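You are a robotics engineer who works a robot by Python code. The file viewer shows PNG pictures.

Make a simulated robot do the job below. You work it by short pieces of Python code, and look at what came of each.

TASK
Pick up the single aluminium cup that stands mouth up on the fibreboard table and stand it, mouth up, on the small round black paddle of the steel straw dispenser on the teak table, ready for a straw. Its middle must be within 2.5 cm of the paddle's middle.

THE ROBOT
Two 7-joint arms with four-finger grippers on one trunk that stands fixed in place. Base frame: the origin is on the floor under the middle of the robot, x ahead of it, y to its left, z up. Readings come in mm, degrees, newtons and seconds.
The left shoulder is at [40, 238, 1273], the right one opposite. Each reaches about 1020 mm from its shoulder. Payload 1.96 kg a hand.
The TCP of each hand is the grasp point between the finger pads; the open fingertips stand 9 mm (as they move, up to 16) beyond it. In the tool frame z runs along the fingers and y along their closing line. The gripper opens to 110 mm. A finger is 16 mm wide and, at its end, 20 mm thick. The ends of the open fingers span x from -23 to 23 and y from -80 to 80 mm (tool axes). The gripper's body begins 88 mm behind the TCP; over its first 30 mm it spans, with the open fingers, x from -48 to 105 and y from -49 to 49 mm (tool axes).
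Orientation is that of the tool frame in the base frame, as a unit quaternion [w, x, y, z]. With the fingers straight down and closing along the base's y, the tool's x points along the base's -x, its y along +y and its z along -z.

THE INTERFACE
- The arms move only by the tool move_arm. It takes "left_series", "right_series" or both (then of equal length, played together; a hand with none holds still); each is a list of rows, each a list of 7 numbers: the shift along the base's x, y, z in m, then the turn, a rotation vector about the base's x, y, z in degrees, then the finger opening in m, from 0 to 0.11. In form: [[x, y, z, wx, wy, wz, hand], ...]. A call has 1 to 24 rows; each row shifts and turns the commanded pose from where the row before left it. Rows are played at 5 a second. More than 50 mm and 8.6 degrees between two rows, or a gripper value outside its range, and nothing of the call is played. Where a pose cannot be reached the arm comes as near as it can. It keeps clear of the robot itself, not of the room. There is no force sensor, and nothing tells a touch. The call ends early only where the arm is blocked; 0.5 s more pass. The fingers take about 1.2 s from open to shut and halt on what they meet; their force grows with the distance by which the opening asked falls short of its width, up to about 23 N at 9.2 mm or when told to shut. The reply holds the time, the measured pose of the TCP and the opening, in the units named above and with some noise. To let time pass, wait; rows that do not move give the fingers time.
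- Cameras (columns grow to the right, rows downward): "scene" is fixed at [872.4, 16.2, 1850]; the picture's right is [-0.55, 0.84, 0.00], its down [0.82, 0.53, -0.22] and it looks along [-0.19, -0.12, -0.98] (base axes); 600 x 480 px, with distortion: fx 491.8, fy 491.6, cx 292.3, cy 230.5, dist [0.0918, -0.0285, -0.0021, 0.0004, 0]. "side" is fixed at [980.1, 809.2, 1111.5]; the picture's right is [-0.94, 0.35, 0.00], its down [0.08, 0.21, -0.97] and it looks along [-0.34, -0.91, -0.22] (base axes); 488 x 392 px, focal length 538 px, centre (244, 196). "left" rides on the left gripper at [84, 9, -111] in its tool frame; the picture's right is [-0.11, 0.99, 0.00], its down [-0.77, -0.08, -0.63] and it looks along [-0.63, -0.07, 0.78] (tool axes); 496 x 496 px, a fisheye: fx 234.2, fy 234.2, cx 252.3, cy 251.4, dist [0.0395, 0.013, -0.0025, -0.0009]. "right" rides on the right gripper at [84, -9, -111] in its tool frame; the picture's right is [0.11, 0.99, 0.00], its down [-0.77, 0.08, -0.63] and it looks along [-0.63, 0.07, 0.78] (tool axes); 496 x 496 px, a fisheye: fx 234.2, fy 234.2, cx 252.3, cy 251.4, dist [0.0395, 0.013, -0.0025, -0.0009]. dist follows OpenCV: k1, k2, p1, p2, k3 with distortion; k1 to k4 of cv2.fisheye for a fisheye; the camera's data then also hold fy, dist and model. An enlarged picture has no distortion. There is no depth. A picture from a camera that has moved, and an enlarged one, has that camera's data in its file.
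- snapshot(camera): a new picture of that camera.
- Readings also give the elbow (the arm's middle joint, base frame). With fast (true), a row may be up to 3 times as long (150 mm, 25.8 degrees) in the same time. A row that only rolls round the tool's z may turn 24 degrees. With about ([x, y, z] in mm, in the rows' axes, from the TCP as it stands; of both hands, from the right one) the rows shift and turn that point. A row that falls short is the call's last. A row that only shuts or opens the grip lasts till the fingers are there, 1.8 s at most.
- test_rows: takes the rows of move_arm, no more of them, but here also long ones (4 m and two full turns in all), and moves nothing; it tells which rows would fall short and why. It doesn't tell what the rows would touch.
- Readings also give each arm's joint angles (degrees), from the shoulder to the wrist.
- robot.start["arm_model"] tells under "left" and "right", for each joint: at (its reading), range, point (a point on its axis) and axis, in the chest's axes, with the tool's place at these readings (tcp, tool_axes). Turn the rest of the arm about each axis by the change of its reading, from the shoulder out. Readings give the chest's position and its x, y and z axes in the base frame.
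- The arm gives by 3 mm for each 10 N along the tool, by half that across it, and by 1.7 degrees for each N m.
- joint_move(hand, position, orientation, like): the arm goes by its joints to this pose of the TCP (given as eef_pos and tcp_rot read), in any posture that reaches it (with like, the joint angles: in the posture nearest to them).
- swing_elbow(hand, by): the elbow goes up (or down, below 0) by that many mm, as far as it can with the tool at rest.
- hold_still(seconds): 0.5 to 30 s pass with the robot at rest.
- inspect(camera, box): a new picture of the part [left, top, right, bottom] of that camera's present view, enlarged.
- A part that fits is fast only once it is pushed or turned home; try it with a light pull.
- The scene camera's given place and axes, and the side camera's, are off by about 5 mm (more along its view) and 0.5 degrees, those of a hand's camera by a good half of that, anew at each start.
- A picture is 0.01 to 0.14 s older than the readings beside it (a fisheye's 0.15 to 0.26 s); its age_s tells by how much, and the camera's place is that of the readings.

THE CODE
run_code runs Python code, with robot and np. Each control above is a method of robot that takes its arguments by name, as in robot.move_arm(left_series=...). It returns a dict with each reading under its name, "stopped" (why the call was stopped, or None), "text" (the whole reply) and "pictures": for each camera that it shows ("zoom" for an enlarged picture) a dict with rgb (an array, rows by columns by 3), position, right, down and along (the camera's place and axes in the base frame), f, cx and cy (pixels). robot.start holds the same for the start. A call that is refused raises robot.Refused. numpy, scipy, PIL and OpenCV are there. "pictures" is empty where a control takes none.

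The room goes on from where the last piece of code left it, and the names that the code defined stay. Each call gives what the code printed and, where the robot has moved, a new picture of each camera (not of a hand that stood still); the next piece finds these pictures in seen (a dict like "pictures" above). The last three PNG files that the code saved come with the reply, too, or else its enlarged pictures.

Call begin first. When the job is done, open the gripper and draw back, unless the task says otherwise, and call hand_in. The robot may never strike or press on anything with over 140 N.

Request:
begin()

```text
The code runs in /workdir/runs/start0.
time_s: 0.0
left_eef_pos: [616.3, 244.0, 1089.9]
left_tcp_rot: [0.0, 0.054, 0.999, 0.0]
left_opening: 109.9
left_joint angles: [86.8, 40.8, -78.4, 96.3, 131.8, -123.9, 92.1]
left_elbow: [397.3, 505.7, 1262.3]
right_eef_pos: [450.2, -276.8, 1070.5]
right_tcp_rot: [0.0, 0.056, 0.998, 0.0]
right_opening: 110.0
right_joint angles: [91.9, 56.9, -87.9, 128.2, -123.8, 112.8, -139.2]
right_elbow: [308.7, -589.2, 1279.8]
chest position: [0.0, 1.4, 1272.7]
chest axes: [[1.0, 0.0, 0.0], [0.0, 1.0, 0.0], [0.0, 0.0, 1.0]]
at 0 s; pictures: scene, right, left, side
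```

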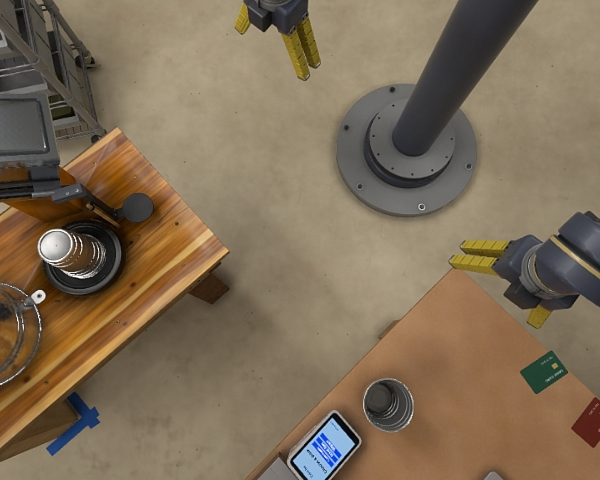

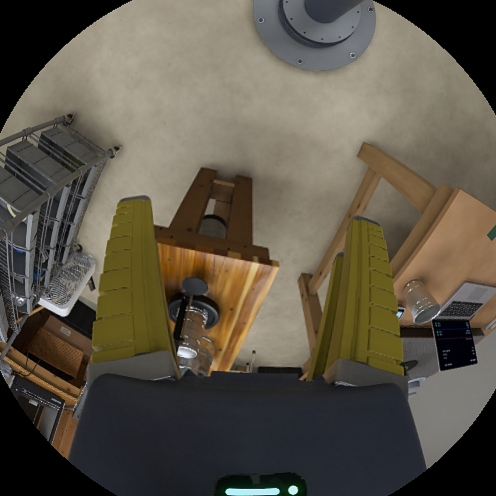

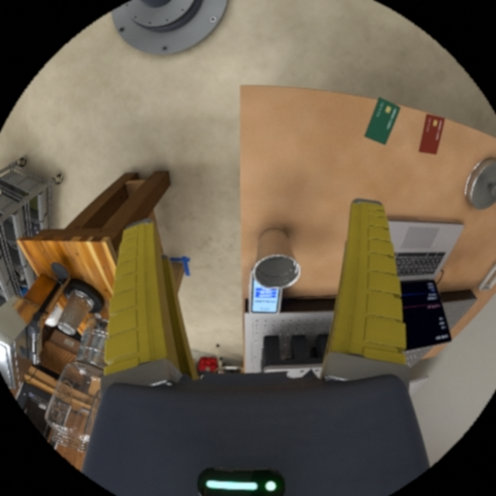

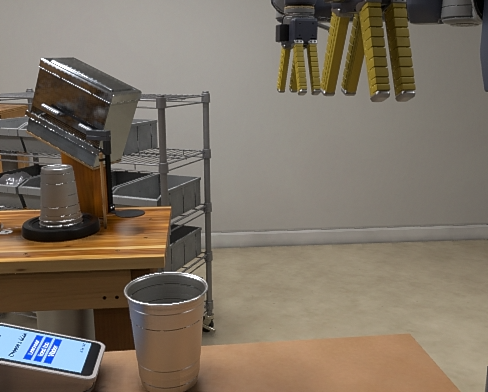

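```python
import json
print(robot.start.keys())
print(robot.start['arm_model'])
for k,v in robot.start['pictures'].items():
    print(k,{a:b for a,b in v.items() if a!='rgb'})
r=robot.inspect(camera='scene',box=[0,80,240,320])
print({a:b for a,b in r['pictures']['zoom'].items() if a!='rgb'})
r=robot.inspect(camera='side',box=[0,40,220,280])
r=robot.inspect(camera='scene',box=[280,330,460,480])
```

```text
dict_keys(['stopped', 'text', 'time_s', 'left_eef_pos', 'left_tcp_rot', 'left_opening', 'left_joint angles', 'left_elbow', 'right_eef_pos', 'right_tcp_rot', 'right_opening', 'right_joint angles', 'right_elbow', 'chest position', 'chest axes', 'pictures', 'arm_model'])
{'left': {'at': [86.85, 40.78, -78.43, 96.3, 131.82, -123.91, 92.07], 'range': [[-66.0, 170.0], [-23.0, 147.0], [-147.0, 147.0], [2.0, 144.0], [-164.0, 164.0], [-164.0, 164.0], [-172.0, 172.0]], 'point': [[40.0, 161.1, 0.0], [40.0, 238.3, 0.0], [140.4, 325.0, -5.5], [396.1, 502.8, -13.0], [485.2, 432.7, 4.8], [616.7, 243.7, 44.2], [616.7, 243.7, -10.8]], 'axis': [[0.0, -1.0, 0.0], [0.055, 0.0, 0.9985], [-0.7561, -0.6531, 0.0416], [0.0769, -0.1518, -0.9854], [-0.563, 0.8091, -0.1686], [-0.857, 0.1259, 0.4997], [-0.0006, 0.0001, 1.0]], 'slides': [False, False, False, False, False, False, False], 'tcp': [616.8, 243.7, -183.7], 'tool_axes': [[-0.994, 0.1096, -0.0006], [0.1096, 0.994, -0.0001], [0.0006, -0.0001, -1.0]]}, 'right': {'at': [91.92, 56.92, -87.89, 128.25, -123.84, 112.76, -139.17], 'range': [[-66.0, 170.0], [-23.0, 147.0], [-147.0, 147.0], [2.0, 144.0], [-164.0, 164.0], [-164.0, 164.0], [-172.0, 172.0]], 'point': [[40.0, -161.1, 0.0], [40.0, -238.3, 0.0], [112.4, -349.6, 2.4], [309.0, -591.1, 10.2], [375.3, -497.6, 16.4], [449.7, -276.4, 25.6], [449.7, -276.4, -29.4]], 'axis': [[0.0, -1.0, 0.0], [0.0336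, 0.0, -0.9994], [0.5454, -0.838, 0.0183], [-0.0643, -0.02, 0.9977], [0.3186, 0.9471, 0.0396], [-0.4899, 0.7138, -0.5005], [0.0001, -0.0004, -1.0]], 'slides': [False, False, False, False, False, False, False], 'tcp': [449.7, -276.5, -202.2], 'tool_axes': [[-0.9938, 0.1111, -0.0001], [0.1111, 0.9938, -0.0004], [0.0001, -0.0004, -1.0]]}}
scene {'position': array([ 872.4,   16.2, 1850. ]), 'right': array([-0.5454,  0.8382,  0.    ]), 'down': array([ 0.8175,  0.532 , -0.2208]), 'along': array([-0.1851, -0.1204, -0.9753]), 'f': 491.8, 'cx': 292.3, 'cy': 230.5, 'fy': 491.6, 'dist': array([ 0.0918, -0.0285, -0.0021,  0.0004,  0.    ]), 'model': 'radial', 'age_s': 0.039}
right {'position': array([ 366.1, -278. , 1182.5]), 'right': array([ 4.2e-03,  1.0e+00, -1.0e-04]), 'down': array([ 0.7774, -0.0032,  0.629 ]), 'along': array([ 0.629 , -0.0027, -0.7774]), 'f': 234.2, 'cx': 252.3, 'cy': 251.4, 'fy': 234.2, 'dist': array([ 0.0395,  0.013 , -0.0025, -0.0009]), 'model': 'fisheye', 'age_s': 0.192}
left {'position': array([ 533.6,  261.3, 1199.8]), 'right': array([ 0.2159,  0.9764, -0.0013]), 'down': array([ 0.7586, -0.167 ,  0.6298]), 'along': array([ 0.6147, -0.137 , -0.7768]), 'f': 234.2, 'cx': 252.3, 'cy': 251.4, 'fy': 234.2, 'dist': array([ 0.0395,  0.013 , -0.0025, -0.0009]), 'model': 'fisheye', 'age_s': 0.183}
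side {'position': array([ 980.1,  809.2, 1111.5]), 'right': array([-0.9371,  0.3491,  0.    ]), 'down': array([ 0.0785,  0.2107, -0.9744]), 'along': array([-0.3401, -0.9131, -0.2249]), 'f': 538.5, 'cx': 244.0, 'cy': 196.0, 'age_s': 0.022}
{'position': array([ 872.4,   16.2, 1850. ]), 'right': array([-0.5454,  0.8382,  0.    ]), 'down': array([ 0.8175,  0.532 , -0.2208]), 'along': array([-0.1851, -0.1204, -0.9753]), 'f': 988.0, 'cx': 621.8, 'cy': 299.2, 'age_s': 0.039}
at 0 s; pictures: 002_zoom.png, 003_zoom.png, 004_zoom.png
```

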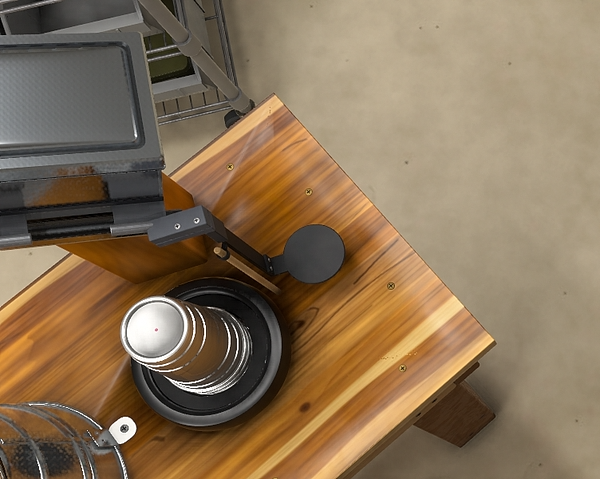

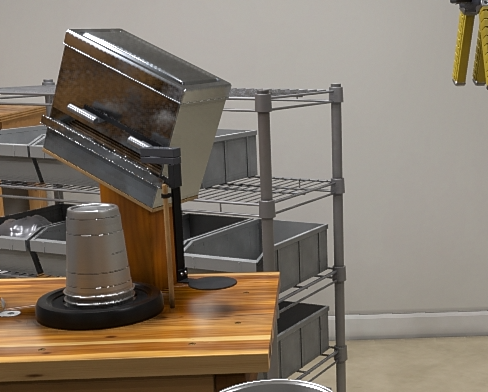

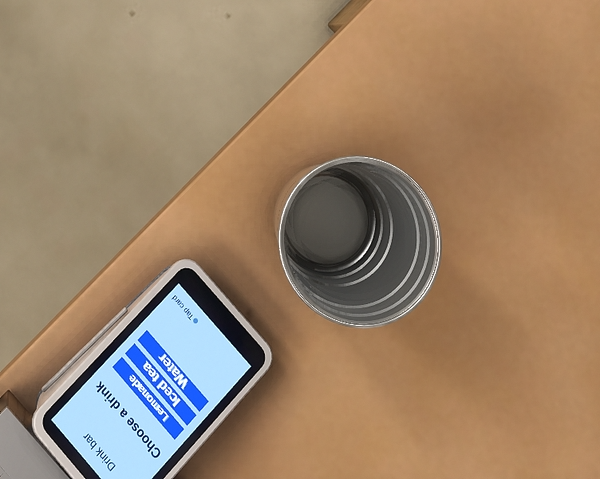

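```python
import cv2
from PIL import Image
from scipy.spatial.transform import Rotation as R
def ray(p,u,v):
    m=p.get('model',None)
    K=np.array([[p['f'],0,p['cx']],[0,p.get('fy',p['f']),p['cy']],[0,0,1]],float)
    pt=np.array([[[u,v]]],float)
    if m=='fisheye':
        x,y=cv2.fisheye.undistortPoints(pt,K,np.array(p['dist'],float))[0,0]
    elif m=='radial':
        x,y=cv2.undistortPoints(pt,K,np.array(p['dist'],float))[0,0]
    else:
        x,y=(u-p['cx'])/p['f'],(v-p['cy'])/p['f']
    d=x*np.array(p['right'])+y*np.array(p['down'])+np.array(p['along'])
    return np.array(p['position'],float),d/np.linalg.norm(d)
def proj(p,P):
    P=np.atleast_2d(np.array(P,float))-p['position']
    c=np.stack([P@p['right'],P@p['down'],P@p['along']],1)
    m=p.get('model',None)
    K=np.array([[p['f'],0,p['cx']],[0,p.get('fy',p['f']),p['cy']],[0,0,1]],float)
    if m=='fisheye':
        return cv2.fisheye.projectPoints(c[None],np.zeros(3),np.zeros(3),K,np.array(p['dist'],float))[0][0]
    elif m=='radial':
        return cv2.projectPoints(c,np.zeros(3),np.zeros(3),K,np.array(p['dist'],float))[0][:,0]
    return c[:,:2]/c[:,2:]*p['f']+[p['cx'],p['cy']]
def tri(rays):
    A=np.zeros((3,3));b=np.zeros(3)
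    for o,d in rays:
        M=np.eye(3)-np.outer(d,d);A+=M;b+=M@o
    X=np.linalg.solve(A,b)
    return X,[round(float(np.linalg.norm(np.cross(X-o,d))),1) for o,d in rays]
def atz(p,u,v,z):
    o,d=ray(p,u,v);return o+d*(z-o[2])/d[2]
def zoom(cam,box):
    return robot.inspect(camera=cam,box=box)['pictures']['zoom']
z_sc_p=zoom('scene',[70,160,170,260])
z_si_p=zoom('side',[70,120,180,240])
z_r_p=zoom('right',[155,250,245,340])
for z in (z_sc_p,z_si_p,z_r_p): print(z['rgb'].shape,{a:b for a,b in z.items() if a!='rgb'})
```

```text
(479, 600, 3) {'position': array([ 872.4,   16.2, 1850. ]), 'right': array([-0.5454,  0.8382,  0.    ]), 'down': array([ 0.8175,  0.532 , -0.2208]), 'along': array([-0.1851, -0.1204, -0.9753]), 'f': 2371.0, 'cx': 1119.6, 'cy': 336.9, 'age_s': 0.039}
(392, 488, 3) {'position': array([ 980.1,  809.2, 1111.5]), 'right': array([-0.9371,  0.3491,  0.    ]), 'down': array([ 0.0785,  0.2107, -0.9744]), 'along': array([-0.3401, -0.9131, -0.2249]), 'f': 1759.1, 'cx': 632.7, 'cy': 248.3, 'age_s': 0.022}
(496, 496, 3) {'position': array([ 366.1, -278. , 1182.5]), 'right': array([ 4.2e-03,  1.0e+00, -1.0e-04]), 'down': array([ 0.7774, -0.0032,  0.629 ]), 'along': array([ 0.629 , -0.0027, -0.7774]), 'f': 1162.2, 'cx': 532.2, 'cy': 9.1, 'age_s': 0.192}
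at 0 s; pictures: 005_zoom.png, 006_zoom.png, 007_zoom.png
```

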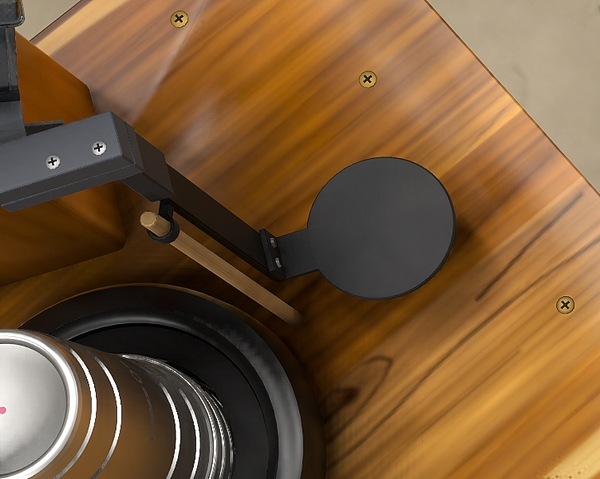

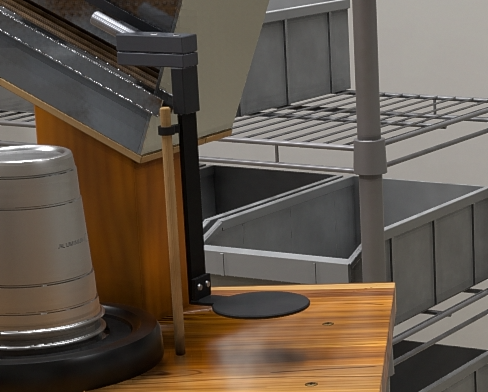

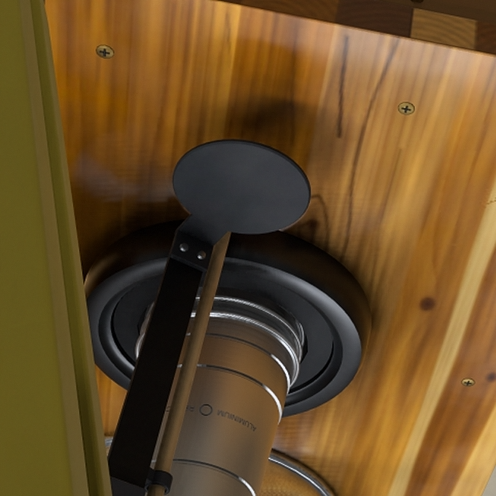

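```python
P,e=tri([ray(z_sc_p,381,227),ray(z_si_p,261,304),ray(z_r_p,242,187)]);print('paddle',P,e)
print('sc+si',tri([ray(z_sc_p,381,227),ray(z_si_p,261,304)]))
print('sc+r',tri([ray(z_sc_p,381,227),ray(z_r_p,242,187)]))
print('screw1',tri([ray(z_sc_p,367,79),ray(z_si_p,328,323),ray(z_r_p,105,51)]))
print('screw2',tri([ray(z_sc_p,565,305),ray(z_si_p,311,384),ray(z_r_p,406,109)]))
print('edges',atz(z_sc_p,381,157,P[2]),atz(z_sc_p,381,298,P[2]),atz(z_sc_p,307,227,P[2]),atz(z_sc_p,455,227,P[2]))
z_sc_c=zoom('scene',[340,360,440,450])
z_si_c=zoom('side',[100,255,240,392])
z_l_c=zoom('left',[230,220,320,310])
```

```text
paddle [ 807.6243667  -429.21670172  785.48969891] [6.7, 4.8, 4.9]
sc+si (array([ 808.86761779, -429.83600067,  788.43028456]), [5.2, 5.2])
sc+r (array([ 813.26146288, -432.29951781,  776.11412891]), [3.2, 3.2])
screw1 (array([ 748.64159194, -495.43450845,  748.39674609]), [7.5, 5.4, 5.0])
screw2 (array([ 788.37963806, -347.89113197,  748.01377474]), [6.9, 4.7, 4.1])
edges [ 786.63460065 -452.31352294  785.48969891] [ 841.05381701 -411.32244275  785.48969891] [ 832.61255879 -460.68023334  785.48969891] [ 795.06010175 -402.96760135  785.48969891]
at 0 s; pictures: 008_zoom.png, 009_zoom.png, 010_zoom.png
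```

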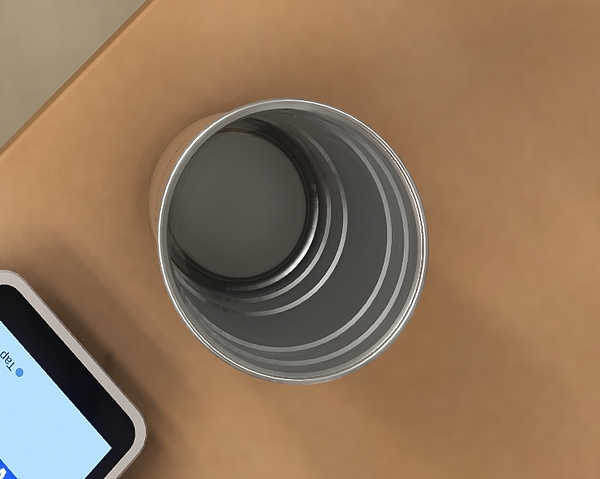

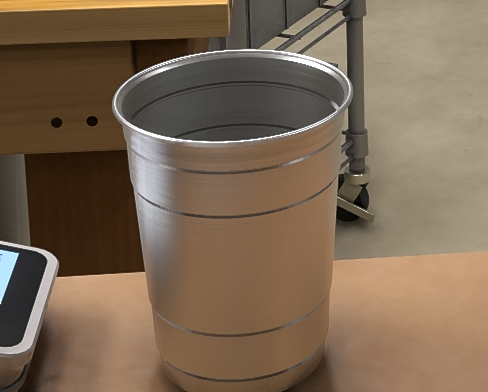

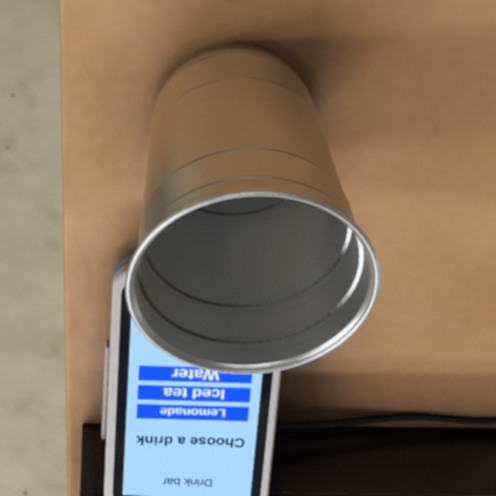

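```python
C,e=tri([ray(z_sc_c,293,241),ray(z_si_c,232,96),ray(z_l_c,253,282)]);print('rim',C,e)
print(tri([ray(z_sc_c,293,241),ray(z_si_c,232,96)]))
print(tri([ray(z_sc_c,293,241),ray(z_l_c,253,282)]))
print(tri([ray(z_si_c,232,96),ray(z_l_c,253,282)]))
for z,pts in ((z_sc_c,[(158,241),(428,241),(293,98),(293,384)]),(z_si_c,[(112,105),(353,88)]),(z_l_c,[(126,282),(380,282)])):
    q=[atz(z,u,v,C[2]) for u,v in pts]
    print(np.round(q,1),np.linalg.norm(q[0]-q[1]))
for zt in (720,730,740,750,760,770,780):
    print(zt,atz(z_sc_c,238,203,zt),atz(z_l_c,237,45,zt))
for t in (0,1,2,3):
    pass
```

```text
rim [864.5948895  234.18964101 865.21338556] [6.1, 4.0, 5.4]
(array([865.12882311, 230.24692522, 866.73916357]), [3.9, 3.9])
(array([869.8013437 , 235.34090737, 854.79834652]), [3.3, 3.3])
(array([861.17963315, 238.2725944 , 868.13820899]), [2.3, 2.3])
[[894.8 190.1 865.2]
 [843.1 269.5 865.2]
 [827.4 205.3 865.2]
 [909.5 253.8 865.2]] 94.69001678440999
[[907.6 219.2 865.2]
 [811.9 236.1 865.2]] 97.24361287027305
[[851.  192.7 865.2]
 [871.4 285.5 865.2]] 95.01459907902083
720 [867.9914924  235.29673532 720.        ] [851.88689637 245.02805455 720.        ]
730 [868.03050574 233.35782616 730.        ] [845.25315531 245.36719472 730.        ]
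740 [868.06951908 231.41891699 740.        ] [838.61941424 245.70633489 740.        ]
750 [868.10853242 229.48000783 750.        ] [831.98567317 246.04547506 750.        ]
760 [868.14754576 227.54109867 760.        ] [825.35193211 246.38461524 760.        ]
770 [868.1865591  225.60218951 770.        ] [818.71819104 246.72375541 770.        ]
780 [868.22557245 223.66328034 780.        ] [812.08444997 247.06289558 780.        ]
at 0 s; pictures: none, as the robot has not moved
```

```python
z1=zoom('side',[260,0,440,130])
z2=zoom('scene',[430,190,600,340])
S=robot.start['pictures']
for u,v in [(455,268),(250,478),(600,390),(543,372),(590,425),(330,412),(360,443),(495,474)]:
    print((u,v),atz(S['scene'],u,v,742).round())
for u,v in [(119,128),(229,252),(0,447)]:
    print((u,v),atz(S['scene'],u,v,746).round())
z3=zoom('scene',[0,70,160,240])
```

```text
(455, 268) [535. 233. 742.]
(250, 478) [1143.   90.  742.]
(600, 390) [599. 603. 742.]
(543, 372) [631. 492. 742.]
(590, 425) [673. 615. 742.]
(330, 412) [948. 161. 742.]
(360, 443) [965. 244. 742.]
(495, 474) [863. 499. 742.]
(119, 128) [ 678. -602.  746.]
(229, 252) [ 784. -213.  746.]
(0, 447) [1363. -370.  746.]
at 0 s; pictures: 011_zoom.png, 012_zoom.png, 013_zoom.png
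```

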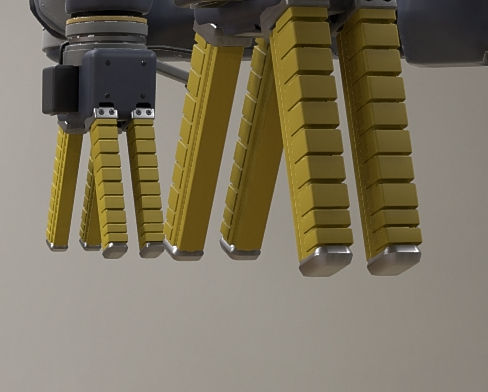

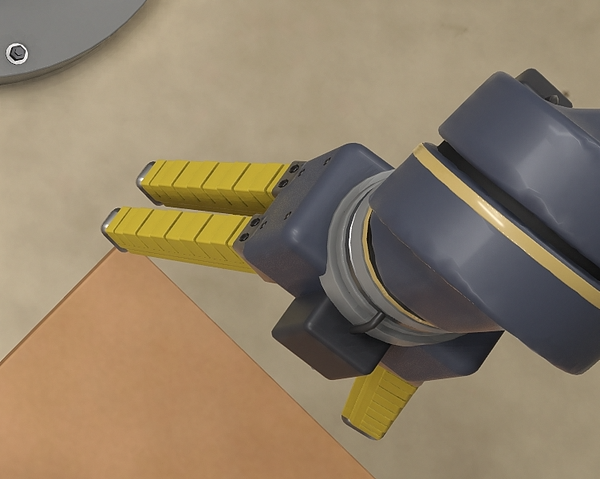

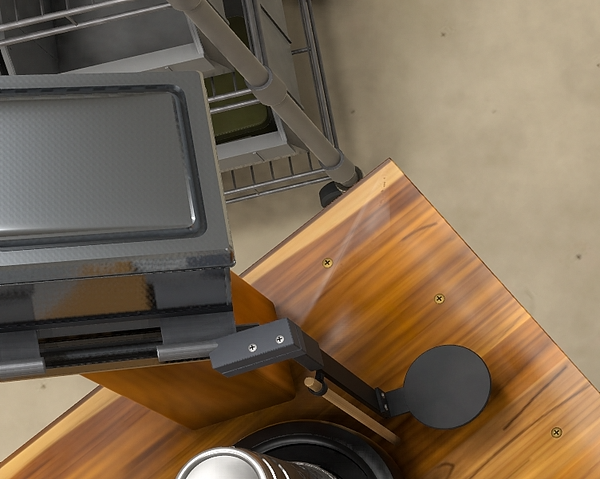

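```python
from scipy.optimize import least_squares
AM=robot.start['arm_model'];CH=np.array(robot.start['chest position'])
def fk(h,q,allp=False):
    m=AM[h];T=np.eye(4);pts=[]
    for i in range(7):
        a=np.array(m['axis'][i]);a=a/np.linalg.norm(a);p=np.array(m['point'][i])
        pts.append(T[:3,:3]@p+T[:3,3]+CH)
        Ri=R.from_rotvec(a*np.radians(q[i]-m['at'][i])).as_matrix()
        Ti=np.eye(4);Ti[:3,:3]=Ri;Ti[:3,3]=p-Ri@p
        T=T@Ti
    pos=T[:3,:3]@np.array(m['tcp'])+T[:3,3]+CH
    Rm=T[:3,:3]@np.array(m['tool_axes']).T
    return (pos,Rm,pts) if allp else (pos,Rm)
def ori(yaw,tilt,top=False):
    a=np.radians(tilt)
    z=np.array([np.sin(a),0,-np.cos(a)]);x=np.array([-np.cos(a),0,-np.sin(a)])
    if top:x=-x
    M=np.stack([x,np.cross(z,x),z],1)
    return R.from_euler('z',yaw,degrees=True).as_matrix()@M
def ik(h,pos,Rm,q0,w=0.02):
    rg=np.array(AM[h]['range'],float)
    def f(q):
        p,M=fk(h,q)
        return np.r_[p-pos,R.from_matrix(M@Rm.T).as_rotvec()*300,w*(q-q0)]
    s=least_squares(f,np.clip(q0,rg[:,0]+1.1,rg[:,1]-1.1),bounds=(rg[:,0]+1,rg[:,1]-1))
    return s.x,np.linalg.norm(s.fun[:6])
rng=np.random.default_rng(0)
for h,pos,yaw in (('left',[870,235,815],0),('left',[690,260,815],0),('right',[690,260,815],40),('right',[808,-429,860],-15)):
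  for tilt,top in ((60,False),(75,True)):
    q0=np.array(AM[h]['at'])
    q,e=ik(h,np.array(pos,float),ori(yaw,tilt,top),q0)
    print(h,pos,tilt,top,q.round(),round(e,1),fk(h,q,True)[2][3].round())
    if top:
        q1=q0.copy();q1[6]+= -180 if q0[6]>0 else 180
        q,e=ik(h,np.array(pos,float),ori(yaw,tilt,top),q1)
        print('   alt',q.round(),round(e,1),fk(h,q,True)[2][3].round())
# lever parts
print('bar foot',tri([ray(z_sc_p,274,252),ray(z_si_p,203,288),ray(z_r_p,192,251)]))
print('rod top',tri([ray(z_sc_p,149,219),ray(z_si_p,165,108)]))
print('rod foot',tri([ray(z_sc_p,297,319),ray(z_si_p,180,353)]))
print('arm corner',tri([ray(z_sc_p,135,166),ray(z_si_p,185,38)]))
```

```text
left [870, 235, 815] 60 False [ 60.  25. -87.  58.  13. -39.  95.] 0.0 [ 401.  396. 1067.]
left [870, 235, 815] 75 True [  77.   14. -146.   55.    0.  -55.  -11.] 0.0 [ 456.  326. 1145.]
   alt [  67.   21. -116.   55.  -12.  -49.  -33.] 0.0 [ 424.  374. 1095.]
left [690, 260, 815] 60 False [ 54.  44. -92.  98.   9. -65. 114.] 0.0 [ 317.  521. 1071.]
left [690, 260, 815] 75 True [  79.   28. -146.   94.    6.  -90.   -7.] 0.0 [ 429.  428. 1172.]
   alt [  64.   39. -117.   95.   -7.  -78.  -32.] 0.0 [ 360.  495. 1101.]
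right [690, 260, 815] 60 False [  49.   -6.  -71.   56. -163.   31. -162.] 39.4 [ 376. -157.  995.]
right [690, 260, 815] 75 True [  39.   -6.  -67.   59.  -25.  -22. -107.] 0.0 [ 326. -158.  943.]
   alt [  24.  -21.  -26.   59. -163.   19.  -34.] 0.1 [233. -67. 911.]
right [808, -429, 860] 60 False [  91.   31. -143.   69. -163.   38.  -71.] 52.3 [ 429. -450. 1253.]
right [808, -429, 860] 75 True [  71.   19. -146.    3. -163.  -36. -171.] 286.0 [ 432. -364. 1107.]
   alt [  46.  -18.   68.   73. -163.   40.  -93.] 4.8 [ 356. -132.  980.]
bar foot (array([ 844.87280873, -459.33624915,  794.46497563]), [6.4, 4.8, 3.9])
rod top (array([ 865.22769132, -450.37952029,  930.53508909]), [4.8, 4.8])
rod foot (array([ 865.120529  , -451.53785375,  751.75631464]), [5.0, 5.0])
arm corner (array([ 850.68949145, -442.80307892,  979.6628695 ]), [5.8, 5.8])
at 0 s; pictures: none, as the robot has not moved
```

```python
def multi(h,pos,Rm,n=25):
    rg=np.array(AM[h]['range'],float);out=[]
    for i in range(n):
        q0=np.r_[60,20,-80,70,rng.uniform(rg[4:,0],rg[4:,1])]
        q,e=ik(h,np.array(pos,float),Rm,q0,0.01)
        q,e=ik(h,np.array(pos,float),Rm,np.r_[60,20,-80,70,q[4:]],0.01)
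        if e<1 and not any(np.abs(q-o).max()<25 for o in out): out.append(q)
    return out
for h,pos,yaw in (('right',[690,260,815],40),('right',[808,-429,860],-15),('right',[808,-429,860],-35)):
  for tilt,top in ((60,False),(75,True)):
    print(h,pos,yaw,tilt,top)
    for q in multi(h,pos,ori(yaw,tilt,top),8): print('   ',q.round(),fk(h,q,True)[2][3].round())
```

```text
right [690, 260, 815] 40 60 False
    [ 48.  -6. -75.  62.  15. -39.  57.] [ 369. -162.  985.]
right [690, 260, 815] 40 75 True
    [ 26. -18. -33.  59.  17. -17. 171.] [246. -86. 910.]
    [ 45.  -5. -79.  59. 138.  27.  78.] [ 354. -169.  967.]
    [  35.   -9.  -57.   59.  -18.  -19. -126.] [ 303. -143.  928.]
    [ 49.  -4. -88.  59. -28. -31. -77.] [ 373. -172.  987.]
right [808, -429, 860] -15 60 False
    [ 43.  40. -53.  75.  18. -53.  80.] [ 300. -501. 1028.]
right [808, -429, 860] -15 75 True
    [ 50.  43. -77.  73. 142.  52.  92.] [ 312. -513. 1057.]
    [ 28.  -0.  23.  73.  13. -29. 171.] [ 274. -249.  896.]
    [  65.   43. -105.   73.   -5.  -59.  -41.] [ 352. -512. 1119.]
    [  26.    6.   13.   73.    5.  -29. -171.] [ 262. -288.  892.]
right [808, -429, 860] -35 60 False
    [  57.   37.  -77.   71.  163.   76. -108.] [ 359. -476. 1077.]
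    [ 60.  37. -83.  71.  27. -76. 118.] [ 365. -478. 1090.]
right [808, -429, 860] -35 75 True
    [ 43. -19.  55.  69. -30. -12. 171.] [ 343. -116.  972.]
    [ 53.  35. -78.  69.   6. -79. -52.] [ 350. -462. 1048.]
    [ 50.  34. -71.  69. 138.  77.  80.] [ 341. -457. 1032.]
    [ 38.  27. -44.  69. -12. -69. -75.] [ 307. -420.  969.]
at 0 s; pictures: none, as the robot has not moved
```

```python
state=dict(robot.start)
def upd(r):
    for k,v in r.items():
        if k not in('pictures','text'): state[k]=v
    return r
def q2m(q): return R.from_quat([q[1],q[2],q[3],q[0]]).as_matrix()
def m2q(M):
    x,y,z,w=R.from_matrix(M).as_quat();return [float(w),float(x),float(y),float(z)]
def pose(h): return np.array(state[h+'_eef_pos'],float),q2m(state[h+'_tcp_rot'])
grip={'left':0.11,'right':0.11}
def mkrows(h,pos,Rm,step=30,astep=6,frm=None,ease=True):
    p0,M0=frm if frm is not None else pose(h)
    dp=np.array(pos,float)-p0
    rv=np.degrees(R.from_matrix(Rm@M0.T).as_rotvec()) if Rm is not None else np.zeros(3)
    n=int(max(1,np.ceil(np.linalg.norm(dp)/step),np.ceil(np.linalg.norm(rv)/astep)))
    w=np.ones(n)
    if ease and n>=3: w=np.r_[0.35,0.7,np.ones(n-2),0.65,0.3]
    w=w/w.sum()
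    return [[*(dp*k/1000).tolist(),*(rv*k).tolist(),grip[h]] for k in w]
def show(r,h):
    print('stopped',r['stopped'],'t',r['time_s'],h,r[h+'_eef_pos'],r[h+'_tcp_rot'],'open',r[h+'_opening'],'q',r[h+'_joint angles'],'elb',r[h+'_elbow'])
def play(h,rows):
    for i in range(0,len(rows),24):
        r=upd(robot.move_arm(**{h+'_series':rows[i:i+24]}))
        show(r,h)
        if r['stopped']: print(r['text']);break
    return r
def go(h,pos,Rm=None,step=30,astep=6): return play(h,mkrows(h,pos,Rm,step,astep))
def rel(h,d,step=20):
    p,M=pose(h);return play(h,mkrows(h,p+np.array(d,float),None,step))
def test(h,wps):
    rows=[];frm=pose(h)
    for pos,Rm in wps:
        rows+=mkrows(h,pos,Rm,1e5,1e5,frm,False);frm=(np.array(pos,float),Rm)
    print(robot.test_rows(**{h+'_series':rows})['text'])
test('left',[([720,238,930],ori(0,60)),([780,236,850],ori(0,60)),([873,235,813],ori(0,60)),([873,235,850],ori(0,60)),([680,275,850],ori(0,60)),([680,275,813],ori(0,60)),([580,275,870],ori(0,60))])
```

```text
every row is in reach
at 0 s; pictures: scene, side
```

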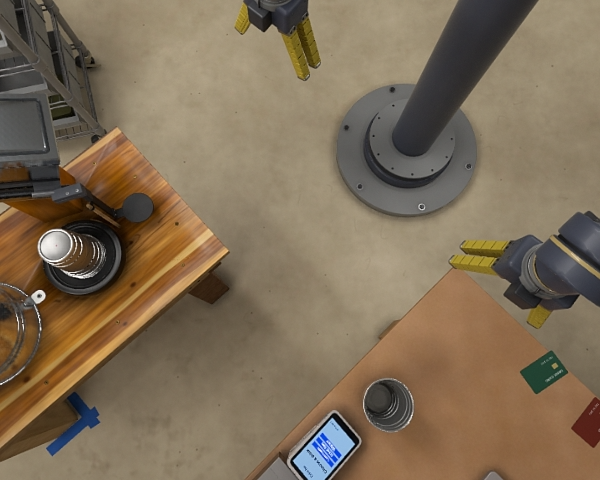

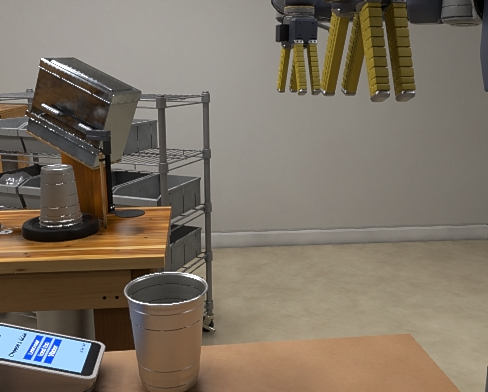

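```python
r=go('left',[720,238,930],ori(0,60),25,5)
```

```text
stopped None t 3.4 left [718.7, 238.1, 931.1] [0.5, 0.003, 0.866, -0.001] open 109.9 q [47.2, 41.3, -64.6, 105.5, 25.6, -73.9, 89.2] elb [308.5, 507.2, 1043.2]
at 3 s; pictures: scene, left, side
```

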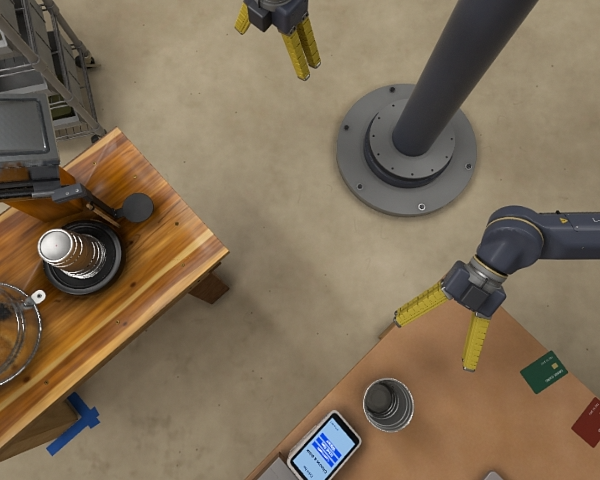

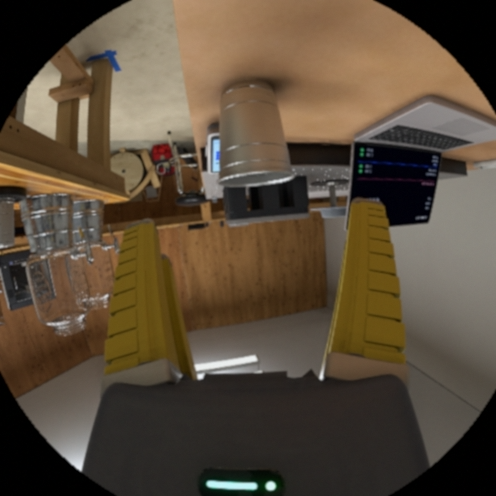

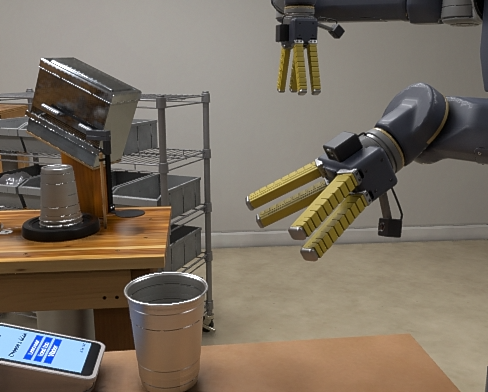

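```python
z_l_c2=zoom('left',[190,65,320,195])
print({a:b for a,b in z_l_c2.items() if a!='rgb'})
z_si_g=zoom('side',[230,110,430,270])
```

```text
{'position': array([581.6, 247.3, 914. ]), 'right': array([0.0574, 0.9938, 0.0944]), 'down': array([-0.1597, -0.0842,  0.9836]), 'along': array([ 0.9854, -0.0716,  0.1539]), 'f': 649.3, 'cx': 237.8, 'cy': 655.0, 'age_s': 0.208}
at 3 s; pictures: 018_zoom.png, 019_zoom.png
```

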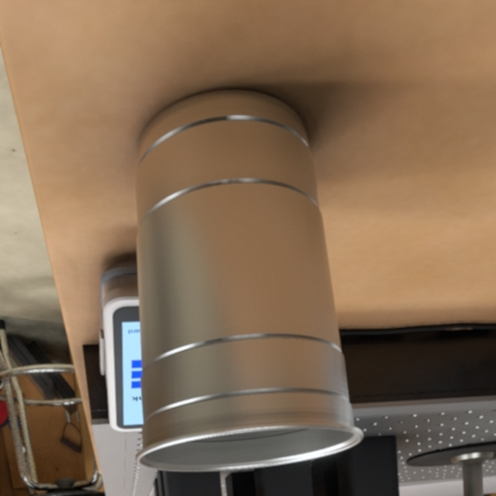

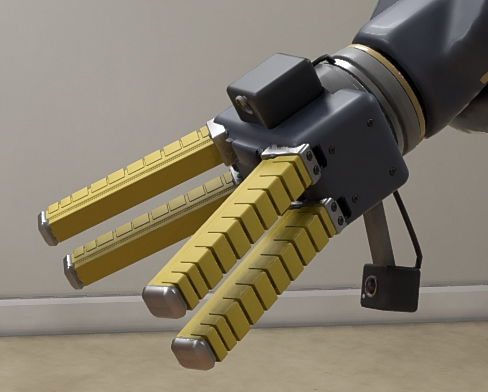

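```python
def circ(c,r,n=720):
    t=np.linspace(0,2*np.pi,n,endpoint=False)
    return np.c_[c[0]+r*np.cos(t),c[1]+r*np.sin(t),np.full(n,c[2])]
def cres(c,r,obs):
    out=[]
    for p,pts in obs:
        uv=proj(p,circ(c,r,1440))
        cen=uv.mean(0)
        dist=np.linalg.norm(np.array(c)-p['position'])
        for q in pts:
            d=np.linalg.norm(uv-q,axis=1);i=d.argmin()
            t=uv[(i+1)%len(uv)]-uv[i-1];t/=np.linalg.norm(t);n=np.array([t[1],-t[0]])
            if n@(uv[i]-cen)<0:n=-n
            out.append((np.array(q)-uv[i])@n*dist/p['f'])
    return np.array(out)
def cfit(obs,x0):
    s=least_squares(lambda x:cres(x[:3],x[3],obs),x0,diff_step=None,x_scale=1)
    return s.x.round(1),s.fun.round(1)
rim1=(z_l_c,[(126,285),(380,280),(250,192),(255,373),(165,215),(345,222),(165,347),(340,347)])
rim2=(z_l_c2,[(138,458),(363,435),(250,427),(240,472)])
print(cfit([rim1,rim2],[865,235,863,47]))
print('ring a',cfit([(z_l_c,[(160,172),(240,149),(325,172)]),(z_l_c2,[(145,365),(250,336),(341,352),(190,345),(300,339)])],[865,235,830,42]))
print('ring b',cfit([(z_l_c,[(160,102),(235,76),(305,100)]),(z_l_c2,[(143,217),(240,180),(317,205),(190,189),(285,188)])],[865,235,780,38]))
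def overlay(p,items,name):
    im=np.ascontiguousarray(p['rgb']).copy()
    for pts,col in items:
        for u,v in proj(p,pts):
            if abs(u)<5000 and abs(v)<5000: cv2.circle(im,(int(round(u)),int(round(v))),1,col,-1)
    Image.fromarray(im).save(name)
for zt in (735,740,745,750): print(zt,atz(z_l_c2,228,89,zt).round(1),atz(z_l_c,237,44,zt).round(1))
```

```text
(array([855.5, 239.1, 873.9,  46.2]), array([ 0.1,  0.1, -0.3,  0.2,  1.7, -2.1, -1.3,  0.9, -1. ,  0.7,  1.8,
        1.8]))
ring a (array([856.7, 236.8, 843. ,  43.1]), array([ 1.2, -0.9, -0.3, -1.5,  0.8,  0.3,  0.5, -0.1]))
ring b (array([851.7, 238.2, 794.5,  36.7]), array([ 1.6, -1. , -0.4, -1.3,  0.9,  0.5,  0.2, -0.3]))
735 [866.9 243.9 735. ] [841.4 245.6 735. ]
740 [859. 244. 740.] [838.1 245.8 740. ]
745 [851.  244.1 745. ] [834.8 246.  745. ]
750 [843.  244.2 750. ] [831.5 246.1 750. ]
at 3 s; pictures: none, as the robot has not moved
```

```python
r=go('left',[770,238,845],ori(0,60),20,5)
z_l_c3=zoom('left',[150,90,370,310])
print({a:b for a,b in z_l_c3.items() if a!='rgb'})
```

```text
stopped None t 5.3 left [772.3, 236.5, 843.1] [0.499, -0.002, 0.866, 0.002] open 109.9 q [46.2, 34.6, -67.7, 86.5, 14.8, -58.4, 88.0] elb [325.8, 463.3, 1015.2]
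{'position': array([632.6, 244.6, 826. ]), 'right': array([0.0493, 0.9944, 0.0935]), 'down': array([-0.1564, -0.0847,  0.984 ]), 'along': array([ 0.9865, -0.0631,  0.1514]), 'f': 419.2, 'cx': 227.7, 'cy': 373.9, 'age_s': 0.179}
at 5 s; pictures: scene, left, side, 021_zoom.png
```

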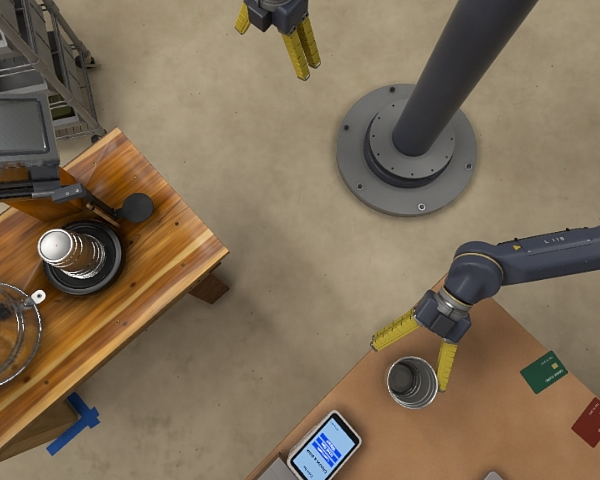

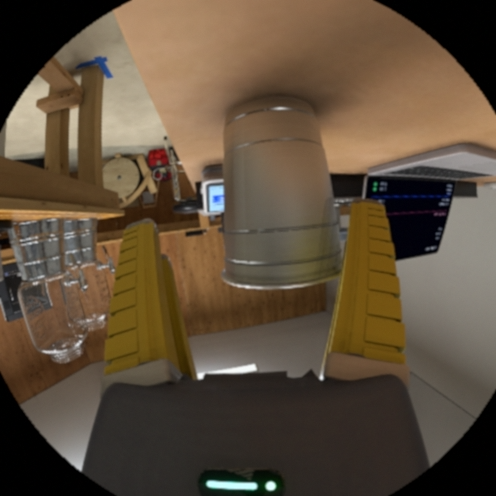

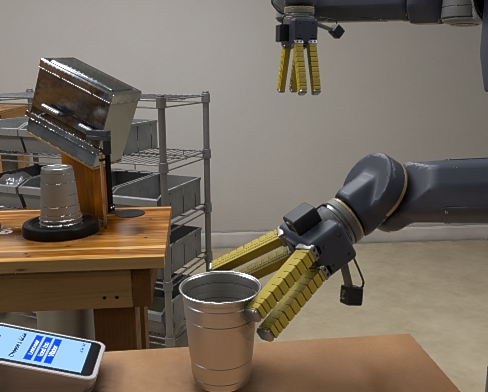

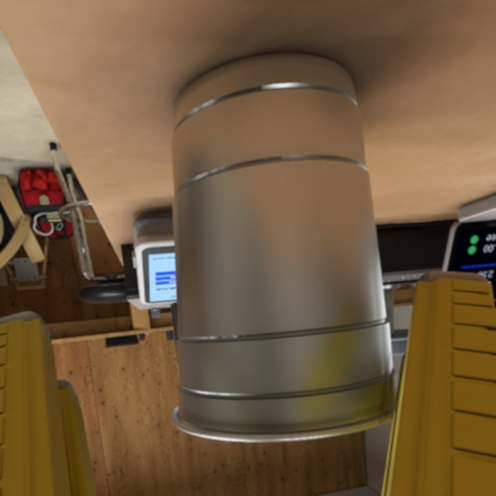

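```python
za=zoom('scene',[360,315,480,425])
r=upd(robot.hold_still(seconds=1.5));show(r,'left')
z_sc_c3=zoom('scene',[360,315,480,425])
z_si_c3=zoom('side',[150,240,320,392])
z_l_c3=zoom('left',[180,85,400,305])
print(np.abs(za['rgb'].astype(int)-z_sc_c3['rgb']).mean())
```

```text
stopped None t 6.8 left [773.4, 237.9, 842.9] [0.499, -0.002, 0.866, 0.002] open 109.9 q [46.3, 34.6, -67.7, 86.4, 14.8, -58.2, 87.9] elb [323.9, 463.3, 1016.3]
2.45020992809093
at 7 s; pictures: scene, side, 025_zoom.png, 026_zoom.png, 027_zoom.png
```

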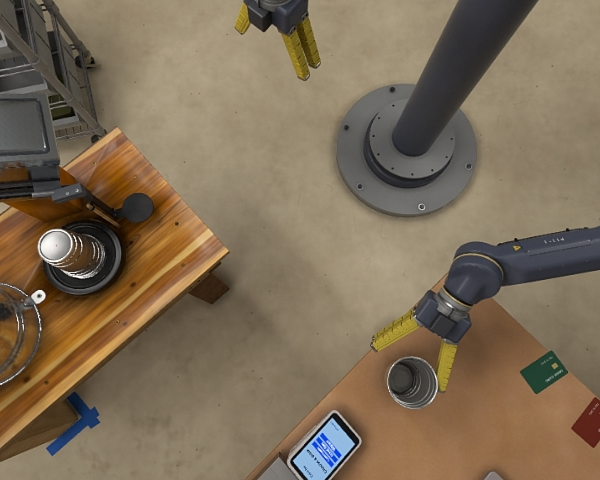

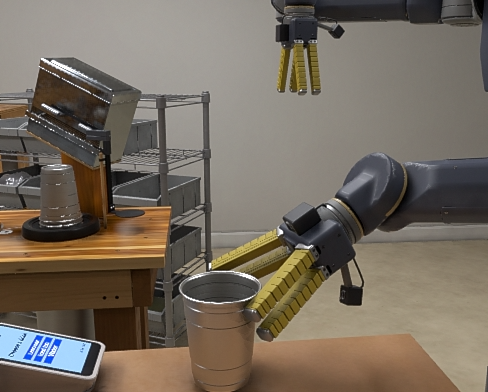

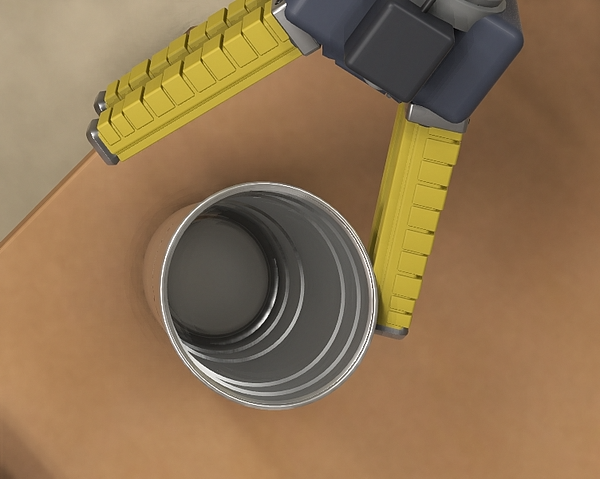

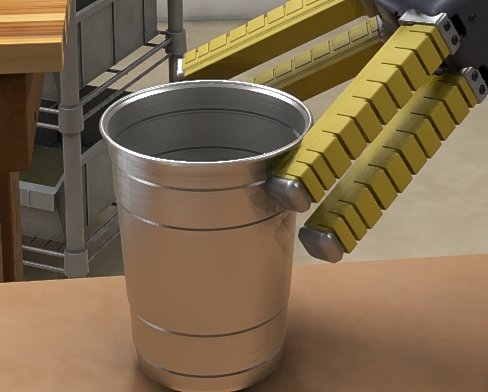

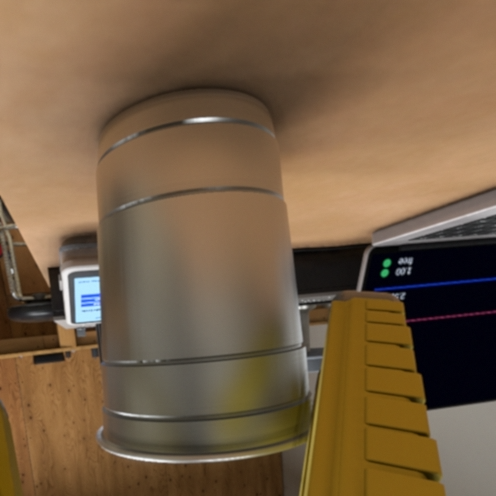

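```python
C2,e=tri([ray(z_sc_c3,269,295),ray(z_si_c3,206,122)]);print('rim',C2,e)
for z in (865,873): print(atz(z_sc_c3,269,295,z),atz(z_sc_c,293,241,z))
# fingertips by fixed cameras (upper fingers' caps)
L,e=tri([ray(z_sc_c3,392,331),ray(z_si_c3,287,192)]);print('upper left tip',L,e)
p,M=pose('left')
print('model tips',[ (p+M@np.array([-15,s*68,9])).round(1) for s in (1,-1)])
print('scene tips',atz(z_sc_c3,392,333,851),atz(z_sc_c3,100,144,851))
# hand camera: rim
s=least_squares(lambda x:cres(x[:3],46.8,[(z_l_c3,[(96,436),(200,463),(150,461),(260,455),(300,443),(110,454)])]),[800,255,870]);print(s.x,s.fun)
for v in ((97,436),): 
    o,d=ray(z_l_c3,*v);print(o,d)
```

```text
rim [805.2494177  248.46852775 866.41942415] [4.3, 4.3]
[809.30879768 247.59040295 865.        ] [868.94329317 229.87409891 865.        ]
[809.82121353 245.71109003 873.        ] [868.97136795 228.13867475 873.        ]
upper left tip [787.98088352 304.50944577 854.20615614] [4.5, 4.5]
model tips [array([788.3, 306. , 851.5]), array([789.1, 170. , 851.3])]
scene tips [792.77927287 304.34155786 851.        ] [793.41811999 154.75600737 851.        ]
[805.87553053 253.60959456 871.02004679] [-0.0511451   0.191075   -0.27689654 -0.15388969  0.05890839  0.19182891]
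[632.5 243.7 825.8] [ 0.94694366 -0.20120463  0.25062802]
at 7 s; pictures: none, as the robot has not moved
```

```python
r=go('left',[765,254,841],ori(0,60),8,5)
r=go('left',[772,254,818],ori(0,60),10,5)
z_sc_c4=zoom('scene',[360,315,480,425])
z_l_c4=zoom('left',[140,85,380,325])
```

```text
stopped None t 8.2 left [762.9, 253.1, 842.1] [0.499, -0.002, 0.866, 0.002] open 109.9 q [45.2, 36.7, -67.2, 88.1, 14.4, -57.5, 87.9] elb [313.7, 476.5, 1019.4]
stopped None t 9.7 left [772.9, 255.4, 817.0] [0.502, 0.0, 0.865, -0.003] open 109.9 q [44.9, 35.2, -68.2, 83.1, 10.8, -52.3, 88.3] elb [314.5, 466.2, 1015.3]
at 10 s; pictures: scene, left, side, 031_zoom.png, 032_zoom.png
```

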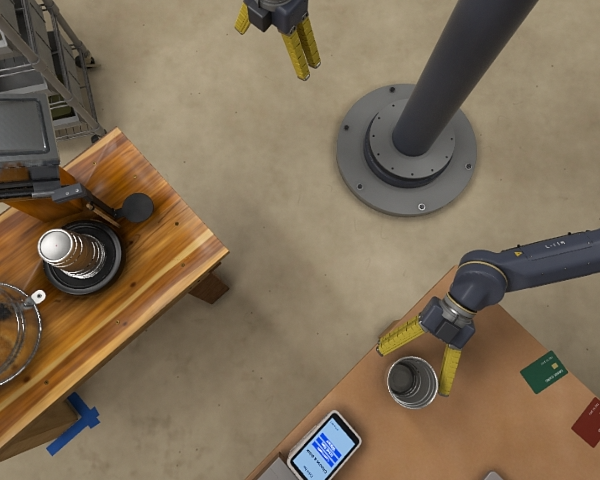

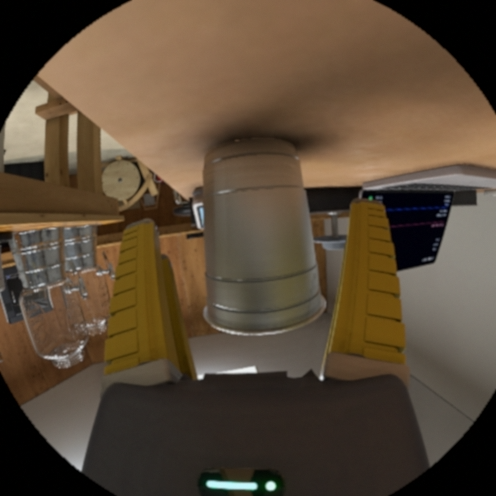

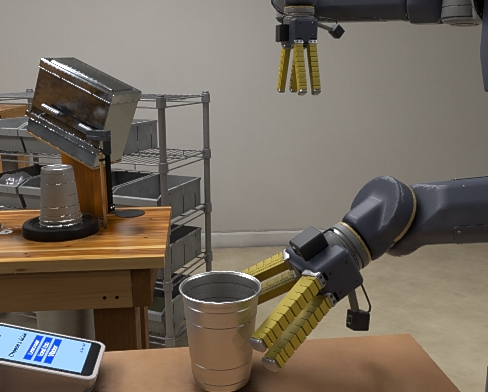

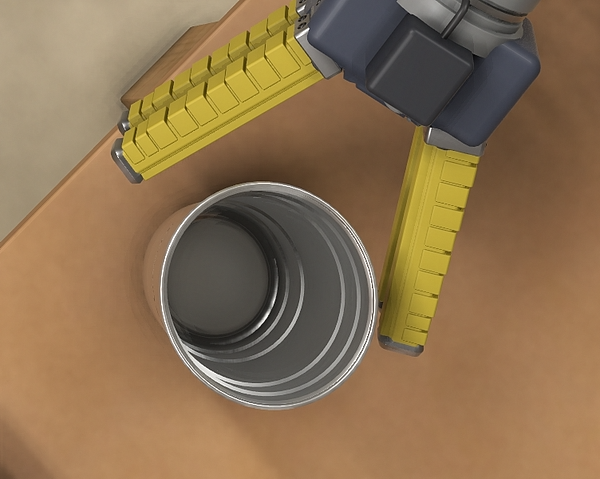

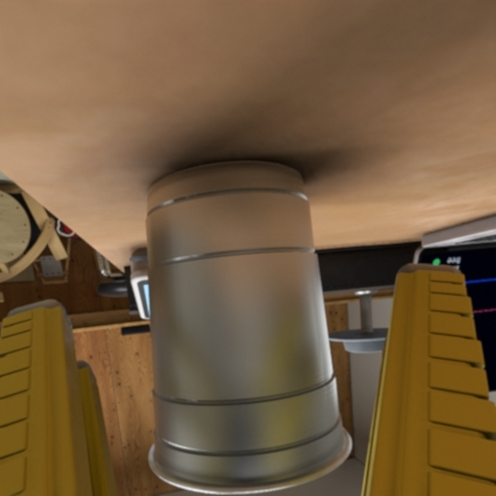

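```python
s=least_squares(lambda x:cres(x[:3],46.8,[(z_l_c4,[(149,456),(353,440),(250,494),(190,487),(310,482)])]),[800,255,870]);print(s.x,s.fun)
o,d=ray(z_l_c4,235,160);print(o,[ (o+d*(x-o[0])/d[0]).round(1) for x in (774,778)])
r=go('left',[806,254,818],ori(0,60),8,5)
z_sc_c5=zoom('scene',[360,315,480,425])
```

```text
[802.85375935 257.4796118  868.00439682] [ 0.14651126 -0.08292046  0.516538   -0.59841846  0.02974429]
[634.8 263.1 799.4] [array([774. , 261.5, 753.4]), array([778. , 261.5, 752. ])]
stopped None t 11.5 left [805.8, 252.3, 819.4] [0.5, 0.002, 0.866, 0.0] open 109.9 q [47.8, 32.2, -68.7, 76.1, 12.2, -48.6, 85.0] elb [338.5, 449.8, 1019.9]
at 11 s; pictures: scene, left, side, 035_zoom.png
```

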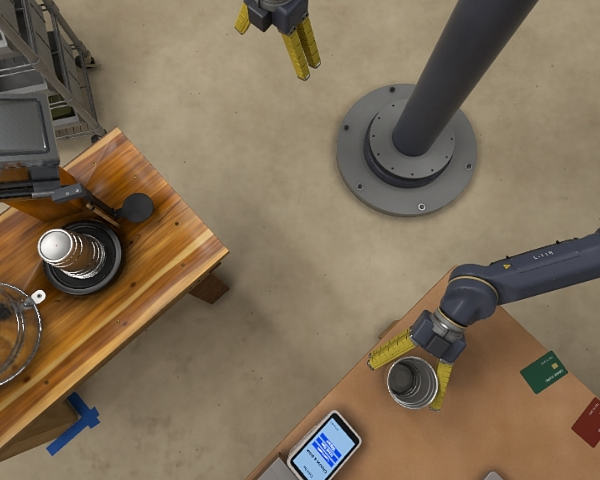

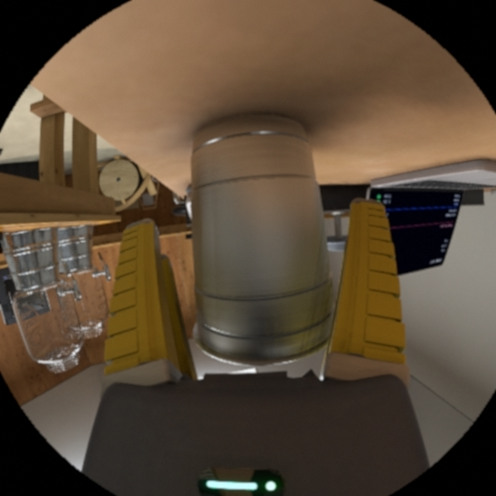

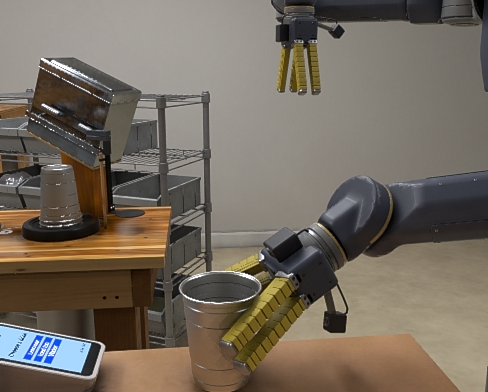

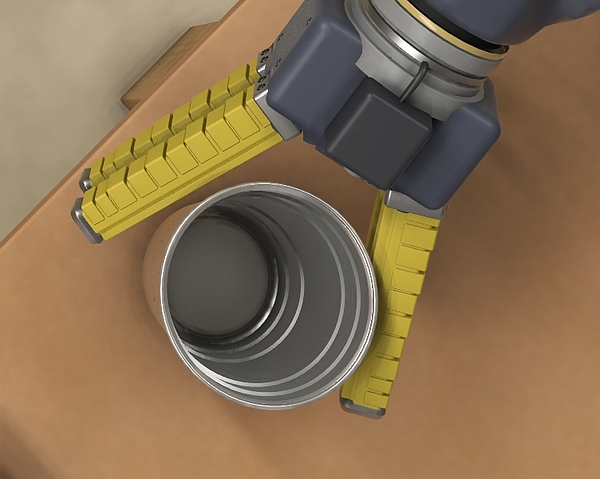

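```python
r=rel('left',[0,3,-1])
def setgrip(h,w,n=2):
    grip[h]=w
    return play(h,[[0,0,0,0,0,0,w]]*n)
for w in (0.100,0.094,0.089,0.085):
    r=setgrip('left',w)
z_sc_c5=zoom('scene',[360,315,480,425])
z_si_c5=zoom('side',[150,240,320,392])
```

```text
stopped None t 12.0 left [806.2, 254.8, 817.3] [0.5, 0.002, 0.866, -0.001] open 109.9 q [47.7, 32.3, -68.7, 75.7, 12.0, -48.0, 84.9] elb [336.7, 447.1, 1019.4]
stopped None t 13.0 left [806.0, 255.3, 817.5] [0.5, 0.002, 0.866, -0.001] open 100.2 q [47.7, 32.4, -68.7, 75.8, 12.0, -48.0, 84.9] elb [335.1, 451.8, 1020.3]
stopped None t 14.0 left [806.1, 255.2, 817.6] [0.5, 0.002, 0.866, -0.001] open 94.6 q [47.7, 32.4, -68.6, 75.8, 12.0, -48.0, 84.9] elb [335.1, 451.8, 1020.3]
stopped None t 15.5 left [806.1, 255.3, 817.5] [0.5, 0.002, 0.866, -0.001] open 90.3 q [47.7, 32.4, -68.7, 75.8, 12.0, -48.0, 84.9] elb [335.1, 451.8, 1020.3]
stopped None t 16.3 left [806.0, 255.3, 817.6] [0.5, 0.002, 0.866, -0.001] open 86.4 q [47.7, 32.4, -68.6, 75.8, 12.0, -48.0, 84.9] elb [335.1, 451.8, 1020.3]
at 16 s; pictures: scene, left, side, 042_zoom.png, 043_zoom.png
```

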